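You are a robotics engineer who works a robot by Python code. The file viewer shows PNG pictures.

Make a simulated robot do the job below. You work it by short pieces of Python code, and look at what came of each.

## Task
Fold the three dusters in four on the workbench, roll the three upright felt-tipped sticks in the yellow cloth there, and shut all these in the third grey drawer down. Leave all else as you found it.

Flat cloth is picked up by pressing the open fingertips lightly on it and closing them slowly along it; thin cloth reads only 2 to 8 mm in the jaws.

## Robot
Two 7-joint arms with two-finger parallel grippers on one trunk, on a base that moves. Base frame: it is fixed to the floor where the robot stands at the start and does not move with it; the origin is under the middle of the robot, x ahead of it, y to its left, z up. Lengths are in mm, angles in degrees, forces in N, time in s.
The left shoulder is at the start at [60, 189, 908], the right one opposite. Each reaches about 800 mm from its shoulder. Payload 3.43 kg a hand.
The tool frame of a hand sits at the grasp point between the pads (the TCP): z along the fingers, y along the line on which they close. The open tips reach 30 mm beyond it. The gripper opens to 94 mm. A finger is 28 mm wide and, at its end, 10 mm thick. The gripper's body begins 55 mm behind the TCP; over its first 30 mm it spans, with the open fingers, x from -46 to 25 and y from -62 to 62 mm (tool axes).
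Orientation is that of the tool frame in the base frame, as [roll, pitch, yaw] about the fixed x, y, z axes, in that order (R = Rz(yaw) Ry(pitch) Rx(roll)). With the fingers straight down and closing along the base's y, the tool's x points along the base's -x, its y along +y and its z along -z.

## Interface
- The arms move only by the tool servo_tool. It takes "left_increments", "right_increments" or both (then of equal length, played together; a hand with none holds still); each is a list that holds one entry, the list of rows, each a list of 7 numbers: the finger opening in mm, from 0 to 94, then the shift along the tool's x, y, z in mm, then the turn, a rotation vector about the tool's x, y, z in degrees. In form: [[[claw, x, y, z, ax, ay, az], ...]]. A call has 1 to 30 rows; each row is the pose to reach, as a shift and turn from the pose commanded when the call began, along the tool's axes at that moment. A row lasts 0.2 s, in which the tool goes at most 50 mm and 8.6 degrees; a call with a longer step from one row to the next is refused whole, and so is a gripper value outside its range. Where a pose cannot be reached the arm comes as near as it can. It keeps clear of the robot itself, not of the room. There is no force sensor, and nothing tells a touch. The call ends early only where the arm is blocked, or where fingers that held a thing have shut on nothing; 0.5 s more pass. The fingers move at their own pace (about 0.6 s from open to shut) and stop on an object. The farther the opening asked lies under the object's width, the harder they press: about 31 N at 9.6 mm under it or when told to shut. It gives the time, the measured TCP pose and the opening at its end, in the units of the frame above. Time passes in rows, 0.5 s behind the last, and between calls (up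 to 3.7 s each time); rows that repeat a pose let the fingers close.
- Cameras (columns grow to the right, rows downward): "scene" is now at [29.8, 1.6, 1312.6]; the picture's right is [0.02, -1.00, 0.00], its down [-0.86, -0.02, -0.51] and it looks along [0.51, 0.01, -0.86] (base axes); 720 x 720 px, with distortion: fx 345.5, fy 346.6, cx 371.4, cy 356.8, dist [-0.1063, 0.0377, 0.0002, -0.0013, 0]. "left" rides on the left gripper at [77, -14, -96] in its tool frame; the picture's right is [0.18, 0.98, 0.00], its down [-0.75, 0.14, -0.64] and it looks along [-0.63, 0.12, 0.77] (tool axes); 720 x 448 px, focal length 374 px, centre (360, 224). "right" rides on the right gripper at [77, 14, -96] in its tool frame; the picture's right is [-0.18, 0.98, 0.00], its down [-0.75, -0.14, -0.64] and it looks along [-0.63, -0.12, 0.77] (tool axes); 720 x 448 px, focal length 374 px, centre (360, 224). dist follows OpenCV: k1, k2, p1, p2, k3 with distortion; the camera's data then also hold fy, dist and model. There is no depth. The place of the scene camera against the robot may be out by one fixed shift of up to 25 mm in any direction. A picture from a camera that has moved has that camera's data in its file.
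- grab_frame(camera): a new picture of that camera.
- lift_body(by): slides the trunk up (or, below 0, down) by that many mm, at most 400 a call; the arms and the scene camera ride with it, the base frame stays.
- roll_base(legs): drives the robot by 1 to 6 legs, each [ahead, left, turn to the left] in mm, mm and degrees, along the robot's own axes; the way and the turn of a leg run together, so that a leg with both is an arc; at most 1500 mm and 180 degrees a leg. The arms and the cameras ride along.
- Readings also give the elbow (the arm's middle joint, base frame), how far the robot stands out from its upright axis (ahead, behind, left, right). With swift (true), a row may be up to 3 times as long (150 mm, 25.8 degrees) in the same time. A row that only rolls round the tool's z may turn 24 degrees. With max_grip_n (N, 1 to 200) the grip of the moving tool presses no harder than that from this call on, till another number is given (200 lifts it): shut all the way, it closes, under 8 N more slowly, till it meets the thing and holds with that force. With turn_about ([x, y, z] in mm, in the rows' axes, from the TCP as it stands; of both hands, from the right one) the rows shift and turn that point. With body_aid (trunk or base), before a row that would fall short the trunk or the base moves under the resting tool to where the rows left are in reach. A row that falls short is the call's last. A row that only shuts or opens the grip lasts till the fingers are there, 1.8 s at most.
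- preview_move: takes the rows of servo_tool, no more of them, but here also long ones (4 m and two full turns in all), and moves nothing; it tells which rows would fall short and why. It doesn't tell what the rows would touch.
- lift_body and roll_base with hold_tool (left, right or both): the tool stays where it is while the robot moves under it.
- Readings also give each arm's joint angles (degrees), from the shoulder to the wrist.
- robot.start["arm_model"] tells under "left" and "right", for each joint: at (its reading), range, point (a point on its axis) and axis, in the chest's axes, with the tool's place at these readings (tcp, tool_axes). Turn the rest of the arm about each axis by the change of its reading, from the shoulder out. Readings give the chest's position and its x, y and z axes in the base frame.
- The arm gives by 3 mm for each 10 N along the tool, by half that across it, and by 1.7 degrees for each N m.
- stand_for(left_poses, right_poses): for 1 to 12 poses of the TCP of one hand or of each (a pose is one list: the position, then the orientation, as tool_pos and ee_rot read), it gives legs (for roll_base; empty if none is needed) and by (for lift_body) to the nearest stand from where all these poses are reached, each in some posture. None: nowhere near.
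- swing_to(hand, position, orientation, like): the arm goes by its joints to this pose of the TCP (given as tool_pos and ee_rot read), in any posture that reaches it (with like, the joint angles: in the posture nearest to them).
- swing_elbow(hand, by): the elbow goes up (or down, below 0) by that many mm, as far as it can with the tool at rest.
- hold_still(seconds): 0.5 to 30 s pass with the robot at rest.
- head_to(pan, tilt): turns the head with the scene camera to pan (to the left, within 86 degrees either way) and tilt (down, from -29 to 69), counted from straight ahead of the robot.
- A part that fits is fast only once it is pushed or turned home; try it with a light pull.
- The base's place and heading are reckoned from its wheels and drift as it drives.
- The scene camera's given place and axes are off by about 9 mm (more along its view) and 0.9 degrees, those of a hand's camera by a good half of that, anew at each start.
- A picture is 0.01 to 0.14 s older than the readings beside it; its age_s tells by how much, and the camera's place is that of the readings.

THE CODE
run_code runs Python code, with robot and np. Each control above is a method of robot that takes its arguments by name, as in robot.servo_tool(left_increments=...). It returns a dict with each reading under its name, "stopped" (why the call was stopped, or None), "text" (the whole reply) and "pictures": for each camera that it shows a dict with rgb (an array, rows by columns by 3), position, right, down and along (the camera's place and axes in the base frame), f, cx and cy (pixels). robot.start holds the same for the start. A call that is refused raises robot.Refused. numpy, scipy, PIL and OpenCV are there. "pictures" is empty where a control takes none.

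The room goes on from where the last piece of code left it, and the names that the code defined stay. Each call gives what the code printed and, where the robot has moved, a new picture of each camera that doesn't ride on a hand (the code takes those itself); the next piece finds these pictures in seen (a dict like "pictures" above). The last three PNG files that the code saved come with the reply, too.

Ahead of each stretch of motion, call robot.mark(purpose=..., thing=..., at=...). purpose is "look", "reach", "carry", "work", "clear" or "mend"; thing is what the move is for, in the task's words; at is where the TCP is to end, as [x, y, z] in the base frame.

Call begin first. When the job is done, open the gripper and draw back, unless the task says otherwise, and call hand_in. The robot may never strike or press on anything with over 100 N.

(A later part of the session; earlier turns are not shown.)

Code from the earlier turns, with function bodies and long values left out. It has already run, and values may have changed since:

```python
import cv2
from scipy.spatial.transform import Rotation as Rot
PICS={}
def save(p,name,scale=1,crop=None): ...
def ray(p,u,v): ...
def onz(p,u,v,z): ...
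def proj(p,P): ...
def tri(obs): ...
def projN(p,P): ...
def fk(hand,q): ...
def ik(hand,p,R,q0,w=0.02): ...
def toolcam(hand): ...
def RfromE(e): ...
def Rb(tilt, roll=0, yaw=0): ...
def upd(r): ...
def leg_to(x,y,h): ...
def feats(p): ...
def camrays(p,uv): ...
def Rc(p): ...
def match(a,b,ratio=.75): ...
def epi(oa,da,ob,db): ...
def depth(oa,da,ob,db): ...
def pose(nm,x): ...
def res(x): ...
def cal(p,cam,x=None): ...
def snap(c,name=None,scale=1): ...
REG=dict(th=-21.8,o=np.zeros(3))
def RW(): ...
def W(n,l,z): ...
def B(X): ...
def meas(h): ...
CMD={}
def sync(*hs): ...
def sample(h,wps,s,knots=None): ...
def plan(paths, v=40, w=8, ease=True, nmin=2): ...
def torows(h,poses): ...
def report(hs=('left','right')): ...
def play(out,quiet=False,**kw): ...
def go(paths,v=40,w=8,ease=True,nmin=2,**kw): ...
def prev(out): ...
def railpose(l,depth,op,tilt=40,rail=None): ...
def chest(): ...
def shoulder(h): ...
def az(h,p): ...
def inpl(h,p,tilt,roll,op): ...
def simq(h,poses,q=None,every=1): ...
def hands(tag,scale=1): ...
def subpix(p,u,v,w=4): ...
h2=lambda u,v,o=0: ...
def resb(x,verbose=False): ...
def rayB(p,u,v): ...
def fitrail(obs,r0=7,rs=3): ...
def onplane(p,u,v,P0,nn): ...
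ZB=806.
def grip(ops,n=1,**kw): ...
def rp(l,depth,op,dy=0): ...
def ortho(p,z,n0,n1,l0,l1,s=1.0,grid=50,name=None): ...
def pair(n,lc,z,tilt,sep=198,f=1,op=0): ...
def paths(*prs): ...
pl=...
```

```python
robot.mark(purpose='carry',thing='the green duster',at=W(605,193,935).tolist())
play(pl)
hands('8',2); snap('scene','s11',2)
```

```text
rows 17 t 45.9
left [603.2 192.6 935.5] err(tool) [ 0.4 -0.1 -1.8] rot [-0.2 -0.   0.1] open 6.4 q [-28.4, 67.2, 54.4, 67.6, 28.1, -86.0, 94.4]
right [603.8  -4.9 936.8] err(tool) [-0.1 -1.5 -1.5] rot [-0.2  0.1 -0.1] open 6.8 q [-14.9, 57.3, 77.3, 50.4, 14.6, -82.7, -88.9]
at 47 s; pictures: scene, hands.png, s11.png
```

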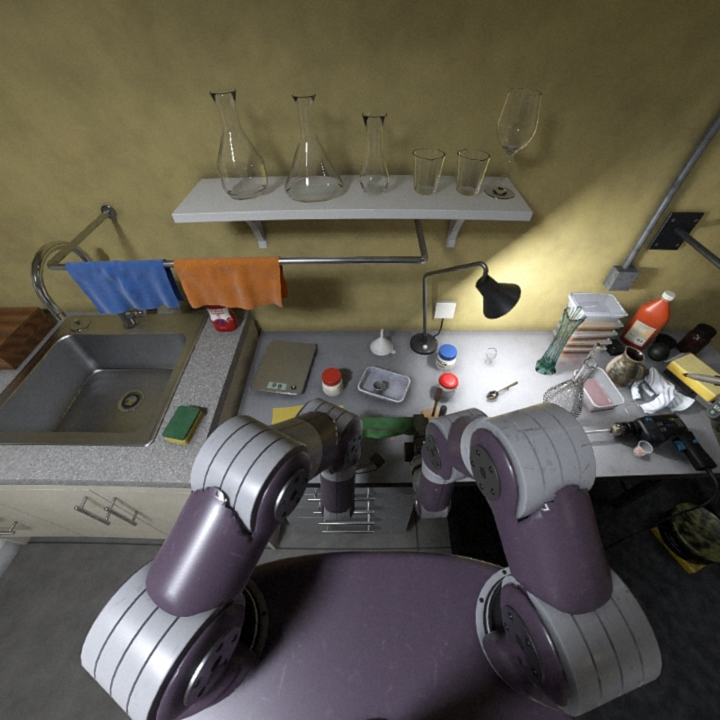

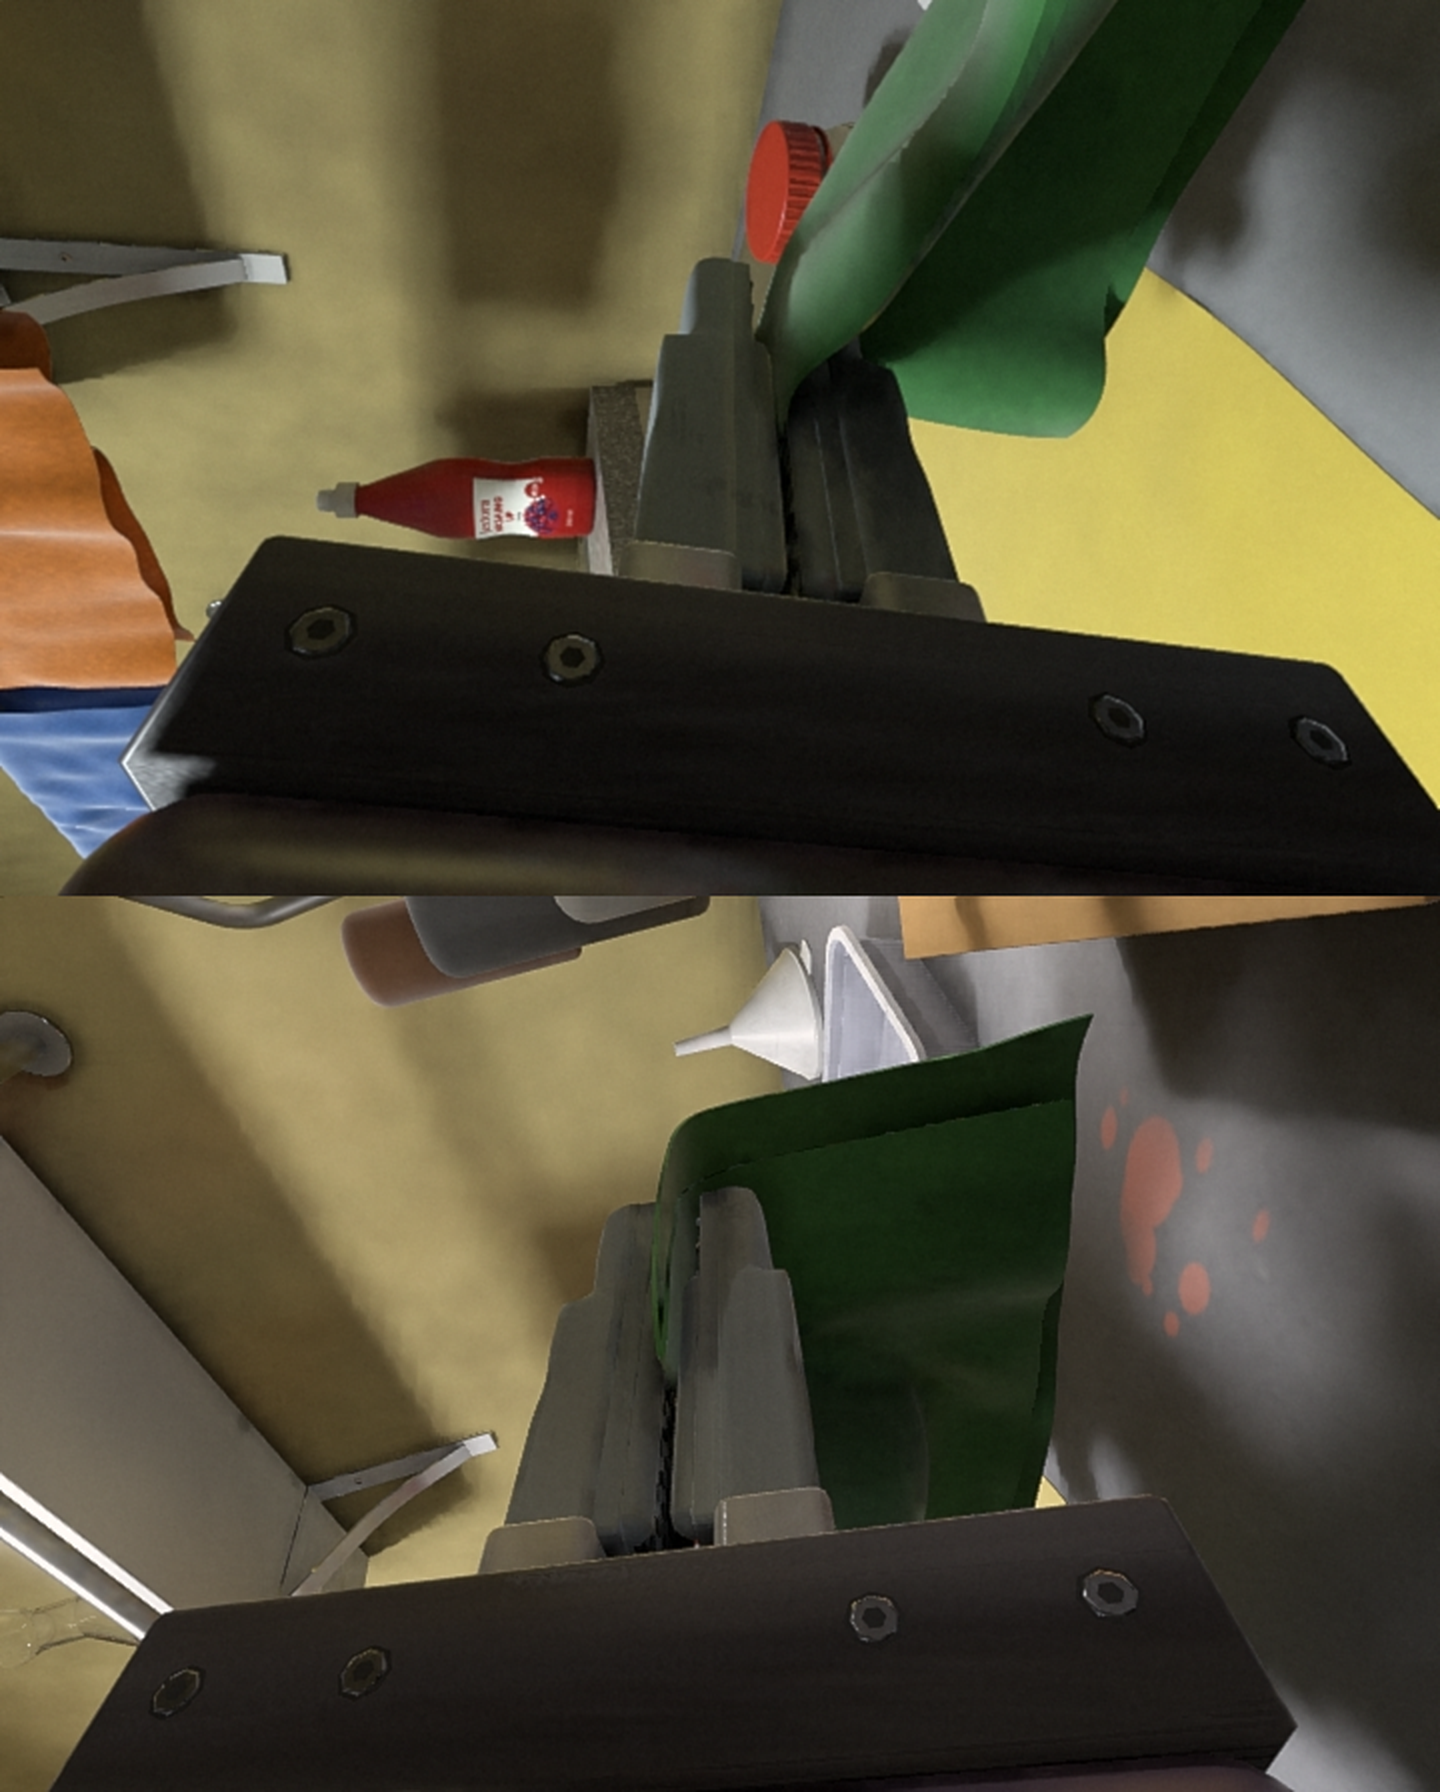

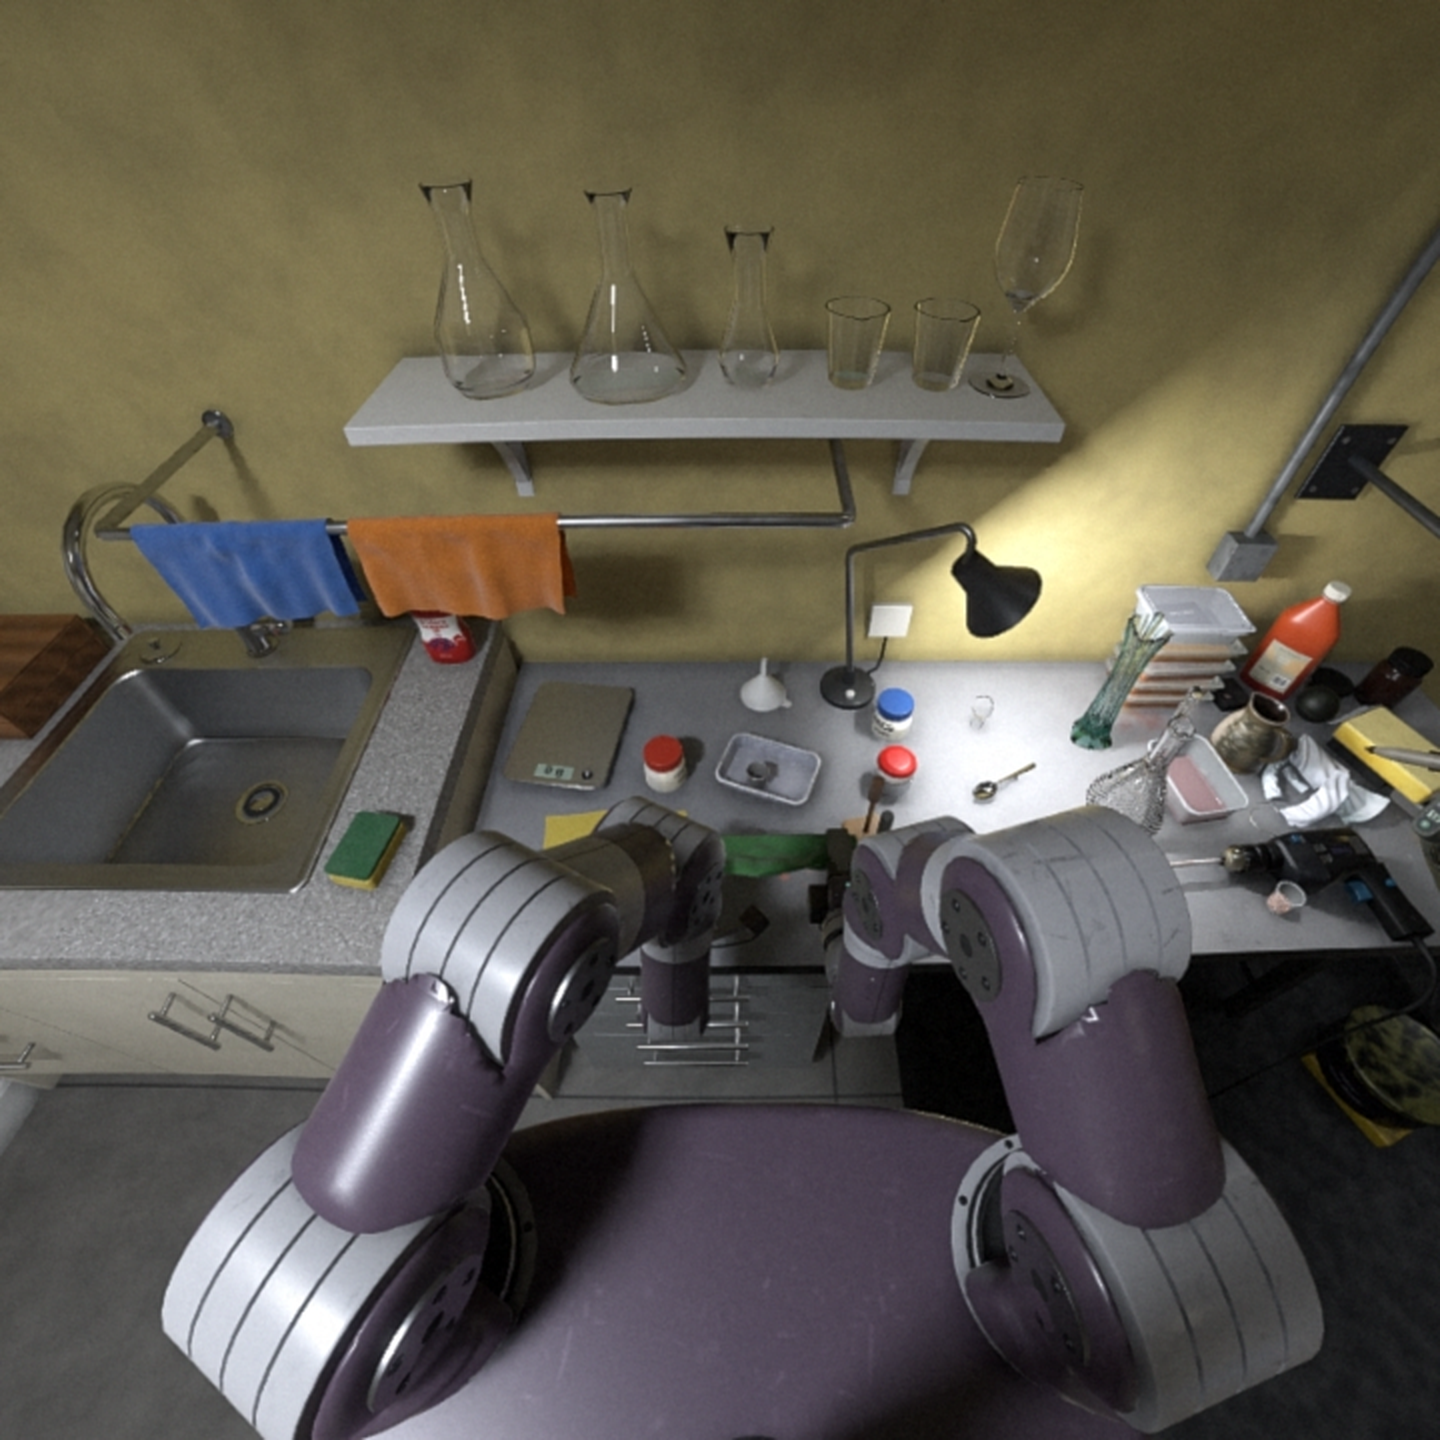

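```python
r8=PICS['r8'];l8=PICS['l8']
p,R=meas('right')
X=onplane(r8,*h2(667,1380,896),p+R[:,0]*18,R[:,0]); print('loop end tool',R.T@(X-p))
X=onplane(r8,*h2(1092,1016,896),[640,0,0],np.array([1,0,0.])); print('corner',X)
X=onplane(r8,*h2(1072,1101,896),[637,0,0],np.array([1,0,0.])); print('corner2',X)
p,R=meas('left')
X=onplane(l8,*h2(783,420),p+R[:,0]*14,R[:,0]); print('loop end tool L',R.T@(X-p))
print('chest front',onplane(PICS['s11'],375,552,[0,0,1205],np.array([0,0,1.])))
pl=plan(paths(pair(590,94,905,78,198,0),pair(550,94,858,79,198,0),pair(512,94,829,80,198,0)),v=15)
def turnpath(p0,p1,h,r0=-90,r1=90,tilt=80,n=14,op=0):
    out=[]
    for t in np.linspace(0,1,n+1)[1:]:
        a=np.pi*t; s=(1-np.cos(a))/2
        p=np.array(p0)*(1-s)+np.array(p1)*s+np.array([0,0,h*np.sin(a)])
        out.append((p,Rb(tilt,r0+(r1-r0)*t),op))
    return out
tp=turnpath([512,193,829],[512,-5,836],70,n=12)
simq('left',pl['left'][::4]+tp,every=2)
prev({'left':pl['left'][::2]+[pl['left'][-1]]*3+tp,'right':pl['right'][::2]+[(np.array([512,-60,829.]),Rb(80,-90),20),(np.array([470,-150,860.]),Rb(80,-90),20)]+[(np.array([450,-220,900.]),Rb(80,-90),20)]*13})
```

```text
loop end tool [ 18.    1.5 -28. ]
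corner [640.  -26.3 843.3]
corner2 [637.  -11.2 847.5]
loop end tool L [ 14.   -0.9 -19. ]
chest front [ 262.7  120.1 1205. ]
left 0 [603. 193. 930.] [-28  69  54  66  28 -86  94] 0.0
left 2 [537. 193. 847.] [-38  91  51  52  37 -90  99] 0.0
left 4 [512. 180. 864.] [-45  88  51  59  45 -93  73] 0.0
left 6 [512. 144. 891.] [-52  82  47  66  51 -90  43] 0.0
left 8 [512.  94. 902.] [-59  82  40  68  58 -86   9] 0.0
left 10 [512.  45. 895.] [-64  88  31  64  64 -81 -27] 0.0
left 12 [512.   8. 871.] [-67  98  21  57  68 -78 -64] 0.0
left 14 [512.  -5. 836.] [ -67  111   11   47   70  -76 -100] 0.0
left hand would fall short: row 7, 8, 9, 14, 15, 16, 17, 18, 19, 20, 21, 22 (row 7: the arm would meet the robot's body; short by 5.0 mm and 0.0 degrees; the last pose is in reach with the trunk moved by -650.0 mm; with body_aid the robot looks for a place from which the rows are in reach)
at 47 s; pictures: scene
```

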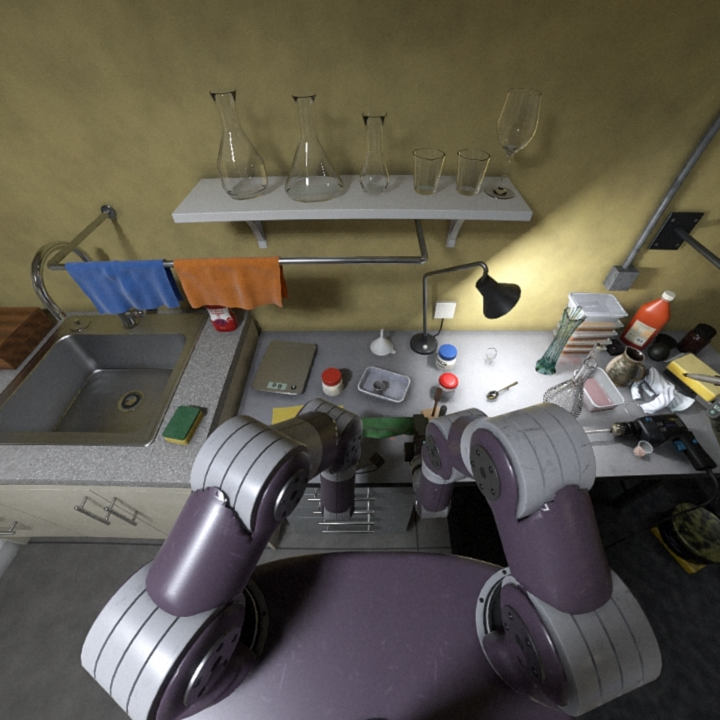

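```python
def shifted(out,d): return {h:[(np.array(p)-d,R,o) for p,R,o in ps] for h,ps in out.items()}
tp=turnpath([504,193,829],[504,-5,836],70,n=10)
lay=paths(pair(590,94,905,78,198,0),pair(550,94,858,79,198,0),pair(504,94,829,80,198,0))
full={'left':lay['left']+[lay['left'][-1]]*2+tp+[(np.array([504,-50,836.]),Rb(80,90),20)],'right':lay['right']+[(np.array([504,-60,829.]),Rb(80,-90),20),(np.array([450,-190,880.]),Rb(80,-90),20)]+[(np.array([450,-190,880.]),Rb(80,-90),20)]*11}
for d in ([-100,0,0],[-100,-80,0],[-150,-60,0],[-100,-80,-100],[-150,-60,-100],[-200,-60,-150],[-50,-120,-100]):
    print(d,end=' '); prev(shifted(full,np.array(d,float)))
```

```text
[-100, 0, 0] left hand would fall short: row 13, 14, 15, 16, 17 (row 13: the arm would meet the robot's body; short by 8.0 mm and 6.0 degrees; the last pose is in reach with the trunk moved by -550.0 mm; with body_aid the robot looks for a place from which the rows are in reach)
[-100, -80, 0] left hand would fall short: row 15, 16, 17 (row 15: the arm would meet the robot's body; short by 12.0 mm and 10.0 degrees; the last pose is in reach with the trunk moved by -500.0 mm; with body_aid the robot looks for a place from which the rows are in reach)
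[-150, -60, 0] left hand would fall short: row 15, 16, 17 (row 15: the arm would meet the robot's body; short by 20.0 mm and 16.0 degrees; the last pose is in reach with the trunk moved by -450.0 mm; with body_aid the robot looks for a place from which the rows are in reach)
[-100, -80, -100] every row is in reach
[-150, -60, -100] every row is in reach
[-200, -60, -150] every row is in reach
[-50, -120, -100] every row is in reach
at 47 s; pictures: scene
```

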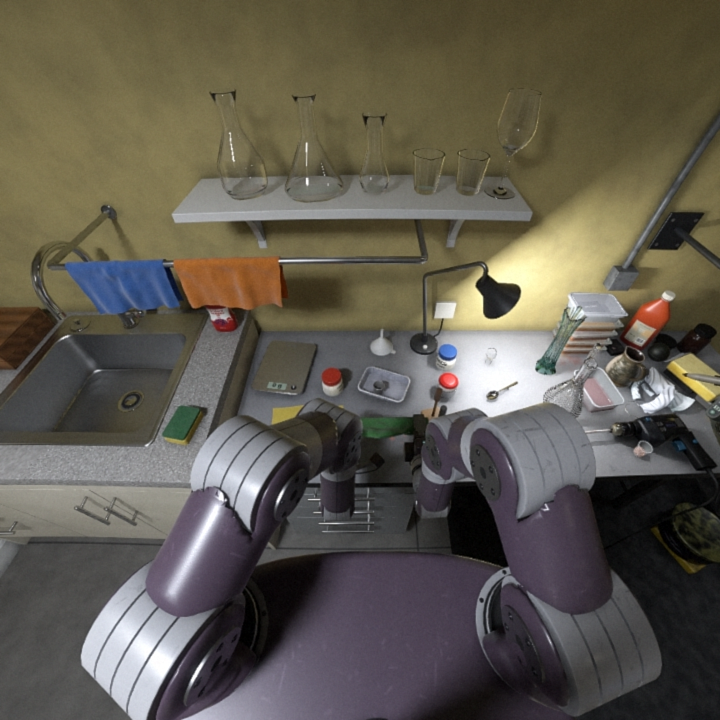

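```python
for d in ([-90,-150,0],[-60,-180,0],[-100,-200,0],[0,-180,0],[0,0,-200],[0,0,-300],[-120,-130,0]):
    print(d,end=' '); prev(shifted(full,np.array(d,float)))
```

```text
[-90, -150, 0] left hand would fall short: row 16, 17 (row 16: the arm would meet the robot's body; short by 4.0 mm and 0.0 degrees; the last pose is in reach with the trunk moved by -50.0 mm; with body_aid the robot looks for a place from which the rows are in reach)
right hand would fall short: row 3 (row 3: the arm would meet the robot's body; short by 25.0 mm and 0.0 degrees; another posture of the arm reaches the last pose; with body_aid the robot looks for a place from which the rows are in reach)
[-60, -180, 0] right hand would fall short: row 3, 4 (row 3: the arm would meet the robot's body; short by 45.0 mm and 0.0 degrees; another posture of the arm reaches the last pose; with body_aid the robot looks for a place from which the rows are in reach)
[-100, -200, 0] right hand would fall short: row 2, 3, 4 (row 2: the arm would meet the robot's body; short by 5.0 mm and 0.0 degrees; another posture of the arm reaches the last pose; with body_aid the robot looks for a place from which the rows are in reach)
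[0, -180, 0] left hand would fall short: row 12, 13, 14, 15, 16, 17 (row 12: the arm would meet the robot's body; short by 12.0 mm and 7.0 degrees; the last pose is in reach with the trunk moved by -400.0 mm; with body_aid the robot looks for a place from which the rows are in reach)
right hand would fall short: row 2, 3, 4, 5 (row 2: the arm would meet the robot's body; short by 19.0 mm and 0.0 degrees; the last pose is in reach with the trunk moved by -50.0 mm; with body_aid the robot looks for a place from which the rows are in reach)
[0, 0, -200] left hand would fall short: row 6, 7, 8, 9, 10, 11, 12, 13, 14, 15, 16, 17 (row 6: the arm would meet the robot's body; short by 4.0 mm and 3.0 degrees; the last pose is in reach with the trunk moved by -450.0 mm; with body_aid the robot looks for a place from which the rows are in reach)
right hand would fall short: row 5, 6, 7, 8, 9, 10, 11, 12, 13, 14, 15, 16, 17 (row 5: the arm would meet the robot's body; short by 129.0 mm and 0.0 degrees; another posture of the arm reaches the last pose; with body_aid the robot looks for a place from which the rows are in reach)
[0, 0, -300] left hand would fall short: row 3, 4, 5, 6, 7, 8, 9, 10, 11, 12, 13, 14, 15, 16, 17 (row 3: the arm would meet the robot's body; short by 17.0 mm and 0.0 degrees; the last pose is in reach with the trunk moved by -350.0 mm; with body_aid the robot looks for a place from which the rows are in reach)
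right hand would fall short: row 3, 4, 5, 6, 7, 8, 9, 10, 11, 12, 13, 14, 15, 16, 17 (row 3: the arm would meet the robot's body; short by 16.0 mm and 0.0 degrees; another posture of the arm reaches the last pose; with body_aid the robot looks for a place from which the rows are in reach)
[-120, -130, 0] left hand would fall short: row 16, 17 (row 16: the arm would meet the robot's body; short by 13.0 mm and 0.0 degrees; the last pose is in reach with the trunk moved by -50.0 mm; with body_aid the robot looks for a place from which the rows are in reach)
at 47 s; pictures: scene
```

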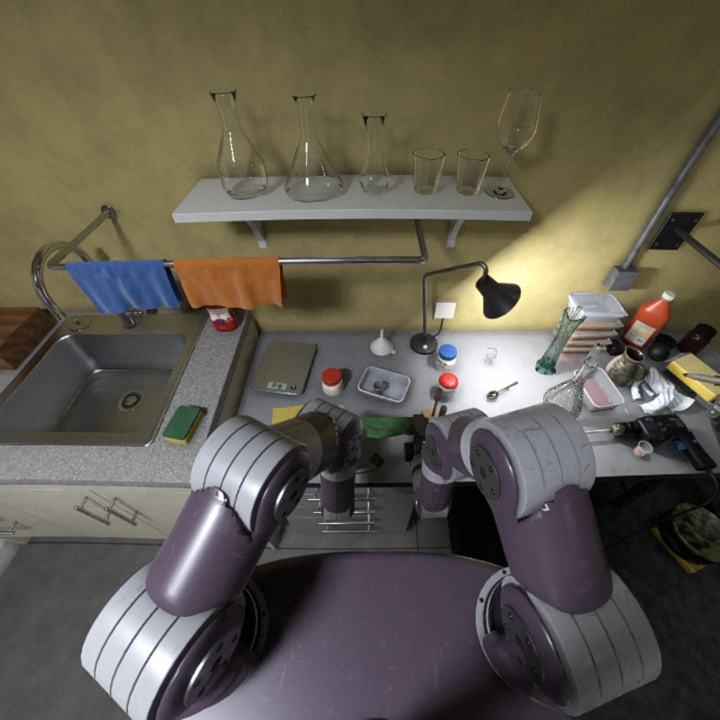

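```python
robot.mark(purpose='carry',thing='the green duster',at=W(605,193,935).tolist())
r=upd(robot.roll_base(legs=[[-140,-70,0]],hold_tool='both')); print(r['stopped'])
r=upd(robot.lift_body(by=-105,hold_tool='both')); print(r['text'])
report(); sync()
p=snap('scene','s12',2)
a=ortho(PICS['s11'],ZB,450,1100,-450,560,1.0);b=ortho(p,ZB,450,1100,-450,560,1.0); save(np.vstack([a,b]),'o')
```

```text
None
time: 52.9
left_tool_pos: [631.5, -43.6, 936.2]
left_ee_rot: [-102.2, 0.0, -111.6]
left_opening: 6.4
left_joint angles: [-7.9, 76.4, 38.6, 54.5, 8.7, -67.5, 88.3]
left_elbow: [370.0, 72.4, 1241.0]
right_tool_pos: [558.7, -227.5, 936.7]
right_ee_rot: [-102.2, -0.2, -111.8]
right_opening: 6.8
right_joint angles: [-19.6, 74.8, 50.1, 35.4, 22.3, -59.5, -97.7]
right_elbow: [246.9, -147.0, 1224.1]
right hand out of reach, approached as far as the arm can: row 1
trunk travel left (down, up): [-874.0, 116.0]
robot x, y, heading: [-2.8, 59.5, -22.0]
stands out: [660.0, 260.0, 260.0, 270.0]
chest position: [1.4, 60.0, 1301.5]
chest axes: [[0.9274, -0.3741, -0.0025], [0.3741, 0.9274, -0.0003], [0.0024, -0.0006, 1.0]]
head pan, tilt: [-0.1, 48.0]
left [602.5 194.  936.2] err(tool) [-1.  -0.7 -2.7] rot [-0.2 -0.2 -0. ] open 6.4 q [-7.9, 76.4, 38.6, 54.5, 8.7, -67.5, 88.3]
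right [603.2  -3.7 936.7] err(tool) [-1.3 -1.3 -2.1] rot [-0.2  0.  -0.2] open 6.8 q [-19.6, 74.8, 50.1, 35.4, 22.3, -59.5, -97.7]
at 54 s; pictures: scene, s12.png, o.png
```

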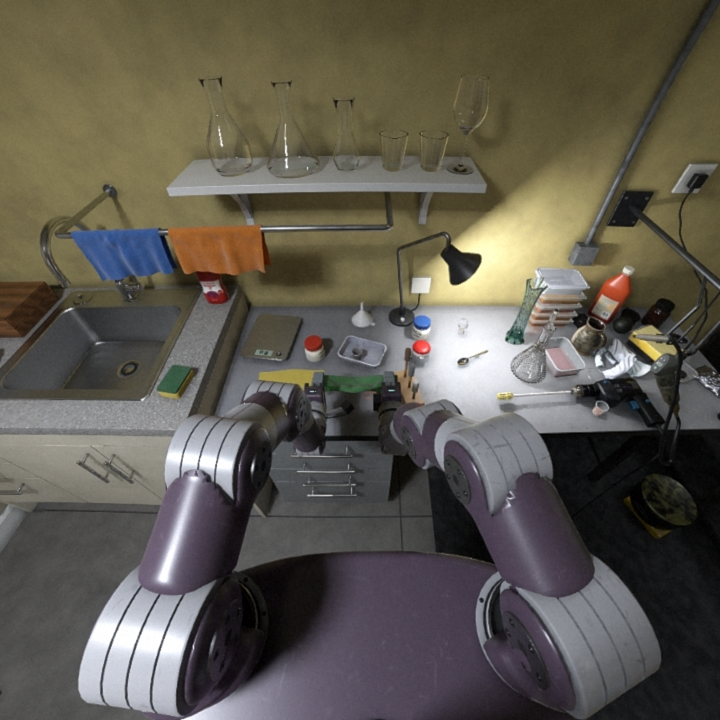

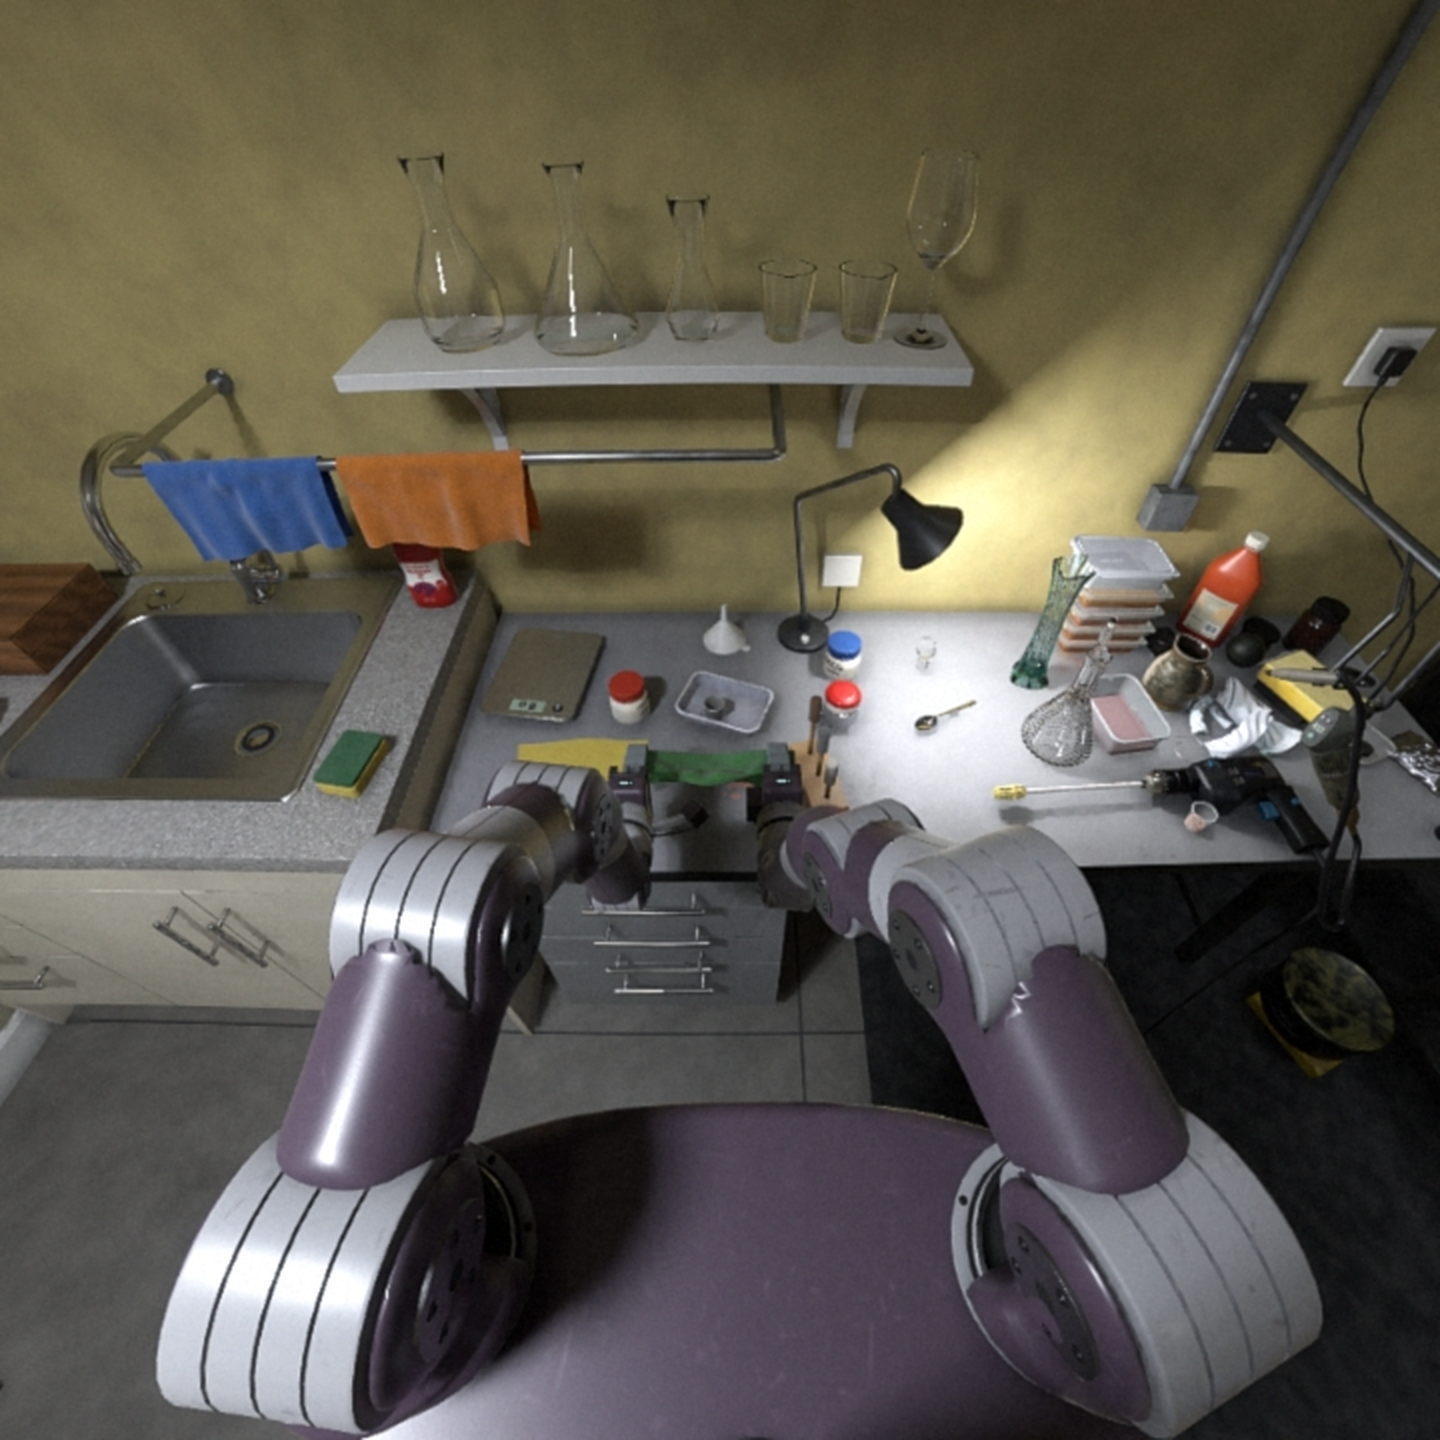

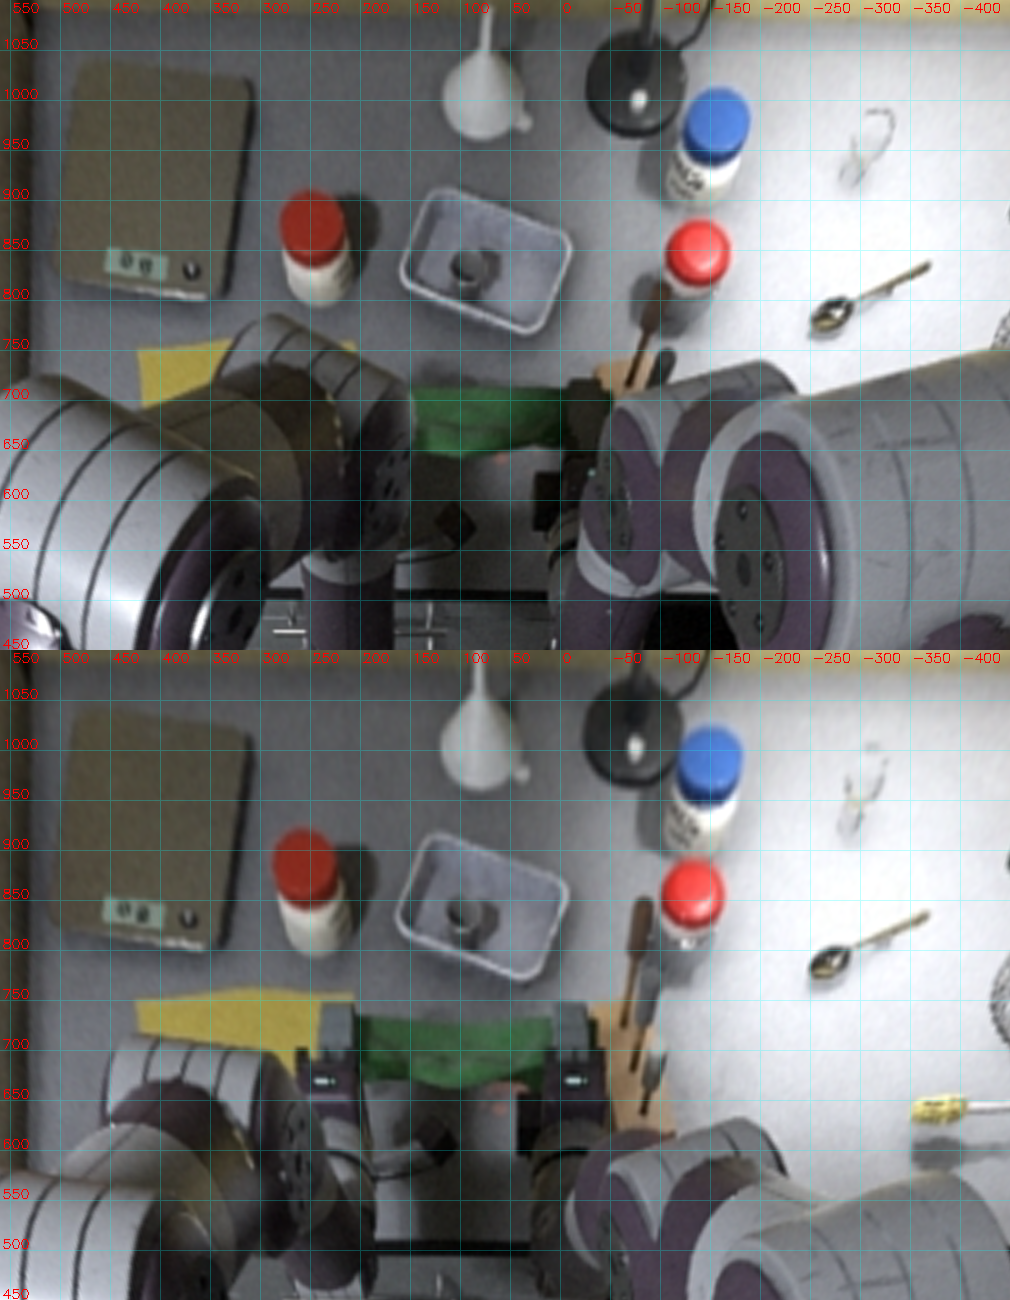

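```python
pl=plan(paths(pair(592,94,903,78,198,0),pair(550,94,858,79,198,0),pair(505,94,831,80,198,0)),v=14)
prev(pl)
lay=paths(pair(592,94,903,78,198,0),pair(550,94,858,79,198,0),pair(504,94,829,80,198,0))
full={'left':lay['left']+[lay['left'][-1]]*2+tp+[(np.array([504,-50,836.]),Rb(80,90),20)],'right':lay['right']+[(np.array([504,-60,829.]),Rb(80,-90),20),(np.array([450,-190,880.]),Rb(80,-90),20)]+[(np.array([450,-190,880.]),Rb(80,-90),20)]*11}
for d in ([0,0,0],[0,0,-50],[0,0,-100]):
    print(d,end=' '); prev(shifted(full,np.array(d,float)))
```

```text
every row is in reach
[0, 0, 0] left hand would fall short: row 15, 16, 17 (row 15: the arm would meet the robot's body; short by 6.0 mm and 87.0 degrees; the last pose is in reach with the trunk moved by -500.0 mm; with body_aid the robot looks for a place from which the rows are in reach)
[0, 0, -50] left hand would fall short: row 15, 16, 17 (row 15: the arm would meet the robot's body; short by 5.0 mm and 81.0 degrees; the last pose is in reach with the trunk moved by -450.0 mm; with body_aid the robot looks for a place from which the rows are in reach)
[0, 0, -100] left hand would fall short: row 15, 16, 17 (row 15: the arm would meet the robot's body; short by 5.0 mm and 80.0 degrees; the last pose is in reach with the trunk moved by -400.0 mm; with body_aid the robot looks for a place from which the rows are in reach)
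at 57 s; pictures: scene
```

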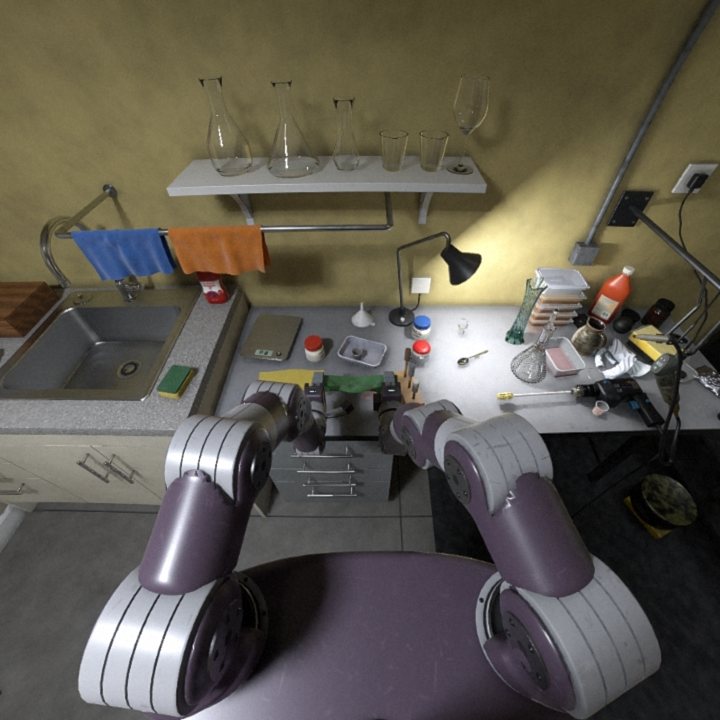

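```python
def torows(h,poses):
    p0,R0,_=CMD[h]; rows=[]; last=np.zeros(3)
    for p,R,o in poses:
        r=np.degrees(Rot.from_matrix(R0.T@R).as_rotvec()); m=np.linalg.norm(r)
        if m>1e-6:
            r=min([r*(m+360*k)/m for k in(-1,0,1)],key=lambda c:np.linalg.norm(c-last))
        last=r; rows.append([float(np.clip(o,0,94)),*map(float,R0.T@(np.array(p)-p0)),*map(float,r)])
    return [rows]
for d in ([0,0,0],[0,0,-50],[0,0,-100]):
    print(d,end=' '); prev(shifted(full,np.array(d,float)))
```

```text
[0, 0, 0] left hand would fall short: row 15, 16, 17 (row 15: the arm would meet the robot's body; short by 11.0 mm and 9.0 degrees; the last pose is in reach with the trunk moved by -500.0 mm; with body_aid the robot looks for a place from which the rows are in reach)
[0, 0, -50] every row is in reach
[0, 0, -100] every row is in reach
at 57 s; pictures: scene
```

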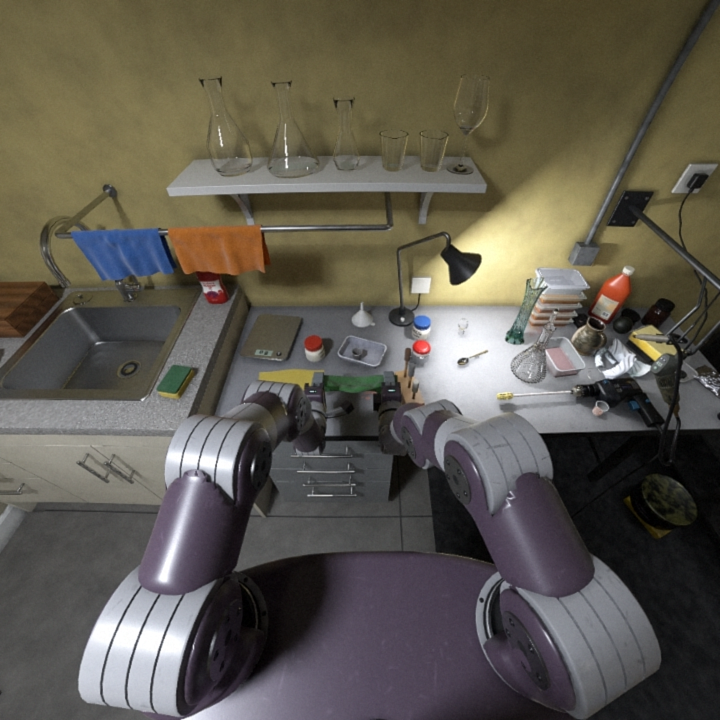

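```python
robot.mark(purpose='carry',thing='the green duster',at=W(505,193,831).tolist())
play(pl)
hands('9',2); p=snap('scene','s13'); ortho(p,ZB+5,430,780,-150,350,2.5,name='o')
```

```text
rows 13 t 59.7
left [505.4 193.1 831.2] err(tool) [-0.1 -0.3  0.4] rot [-0.2  0.1 -0.1] open 6.4 q [-10.7, 97.9, 39.6, 43.1, 10.7, -80.5, 90.2]
right [504.9  -5.4 831.1] err(tool) [ 0.4 -0.1 -0.1] rot [ 0.1  0.1 -0.2] open 6.8 q [-25.8, 98.1, 46.8, 26.4, 26.7, -72.4, -94.2]
at 60 s; pictures: scene, hands.png, s13.png, o.png
```

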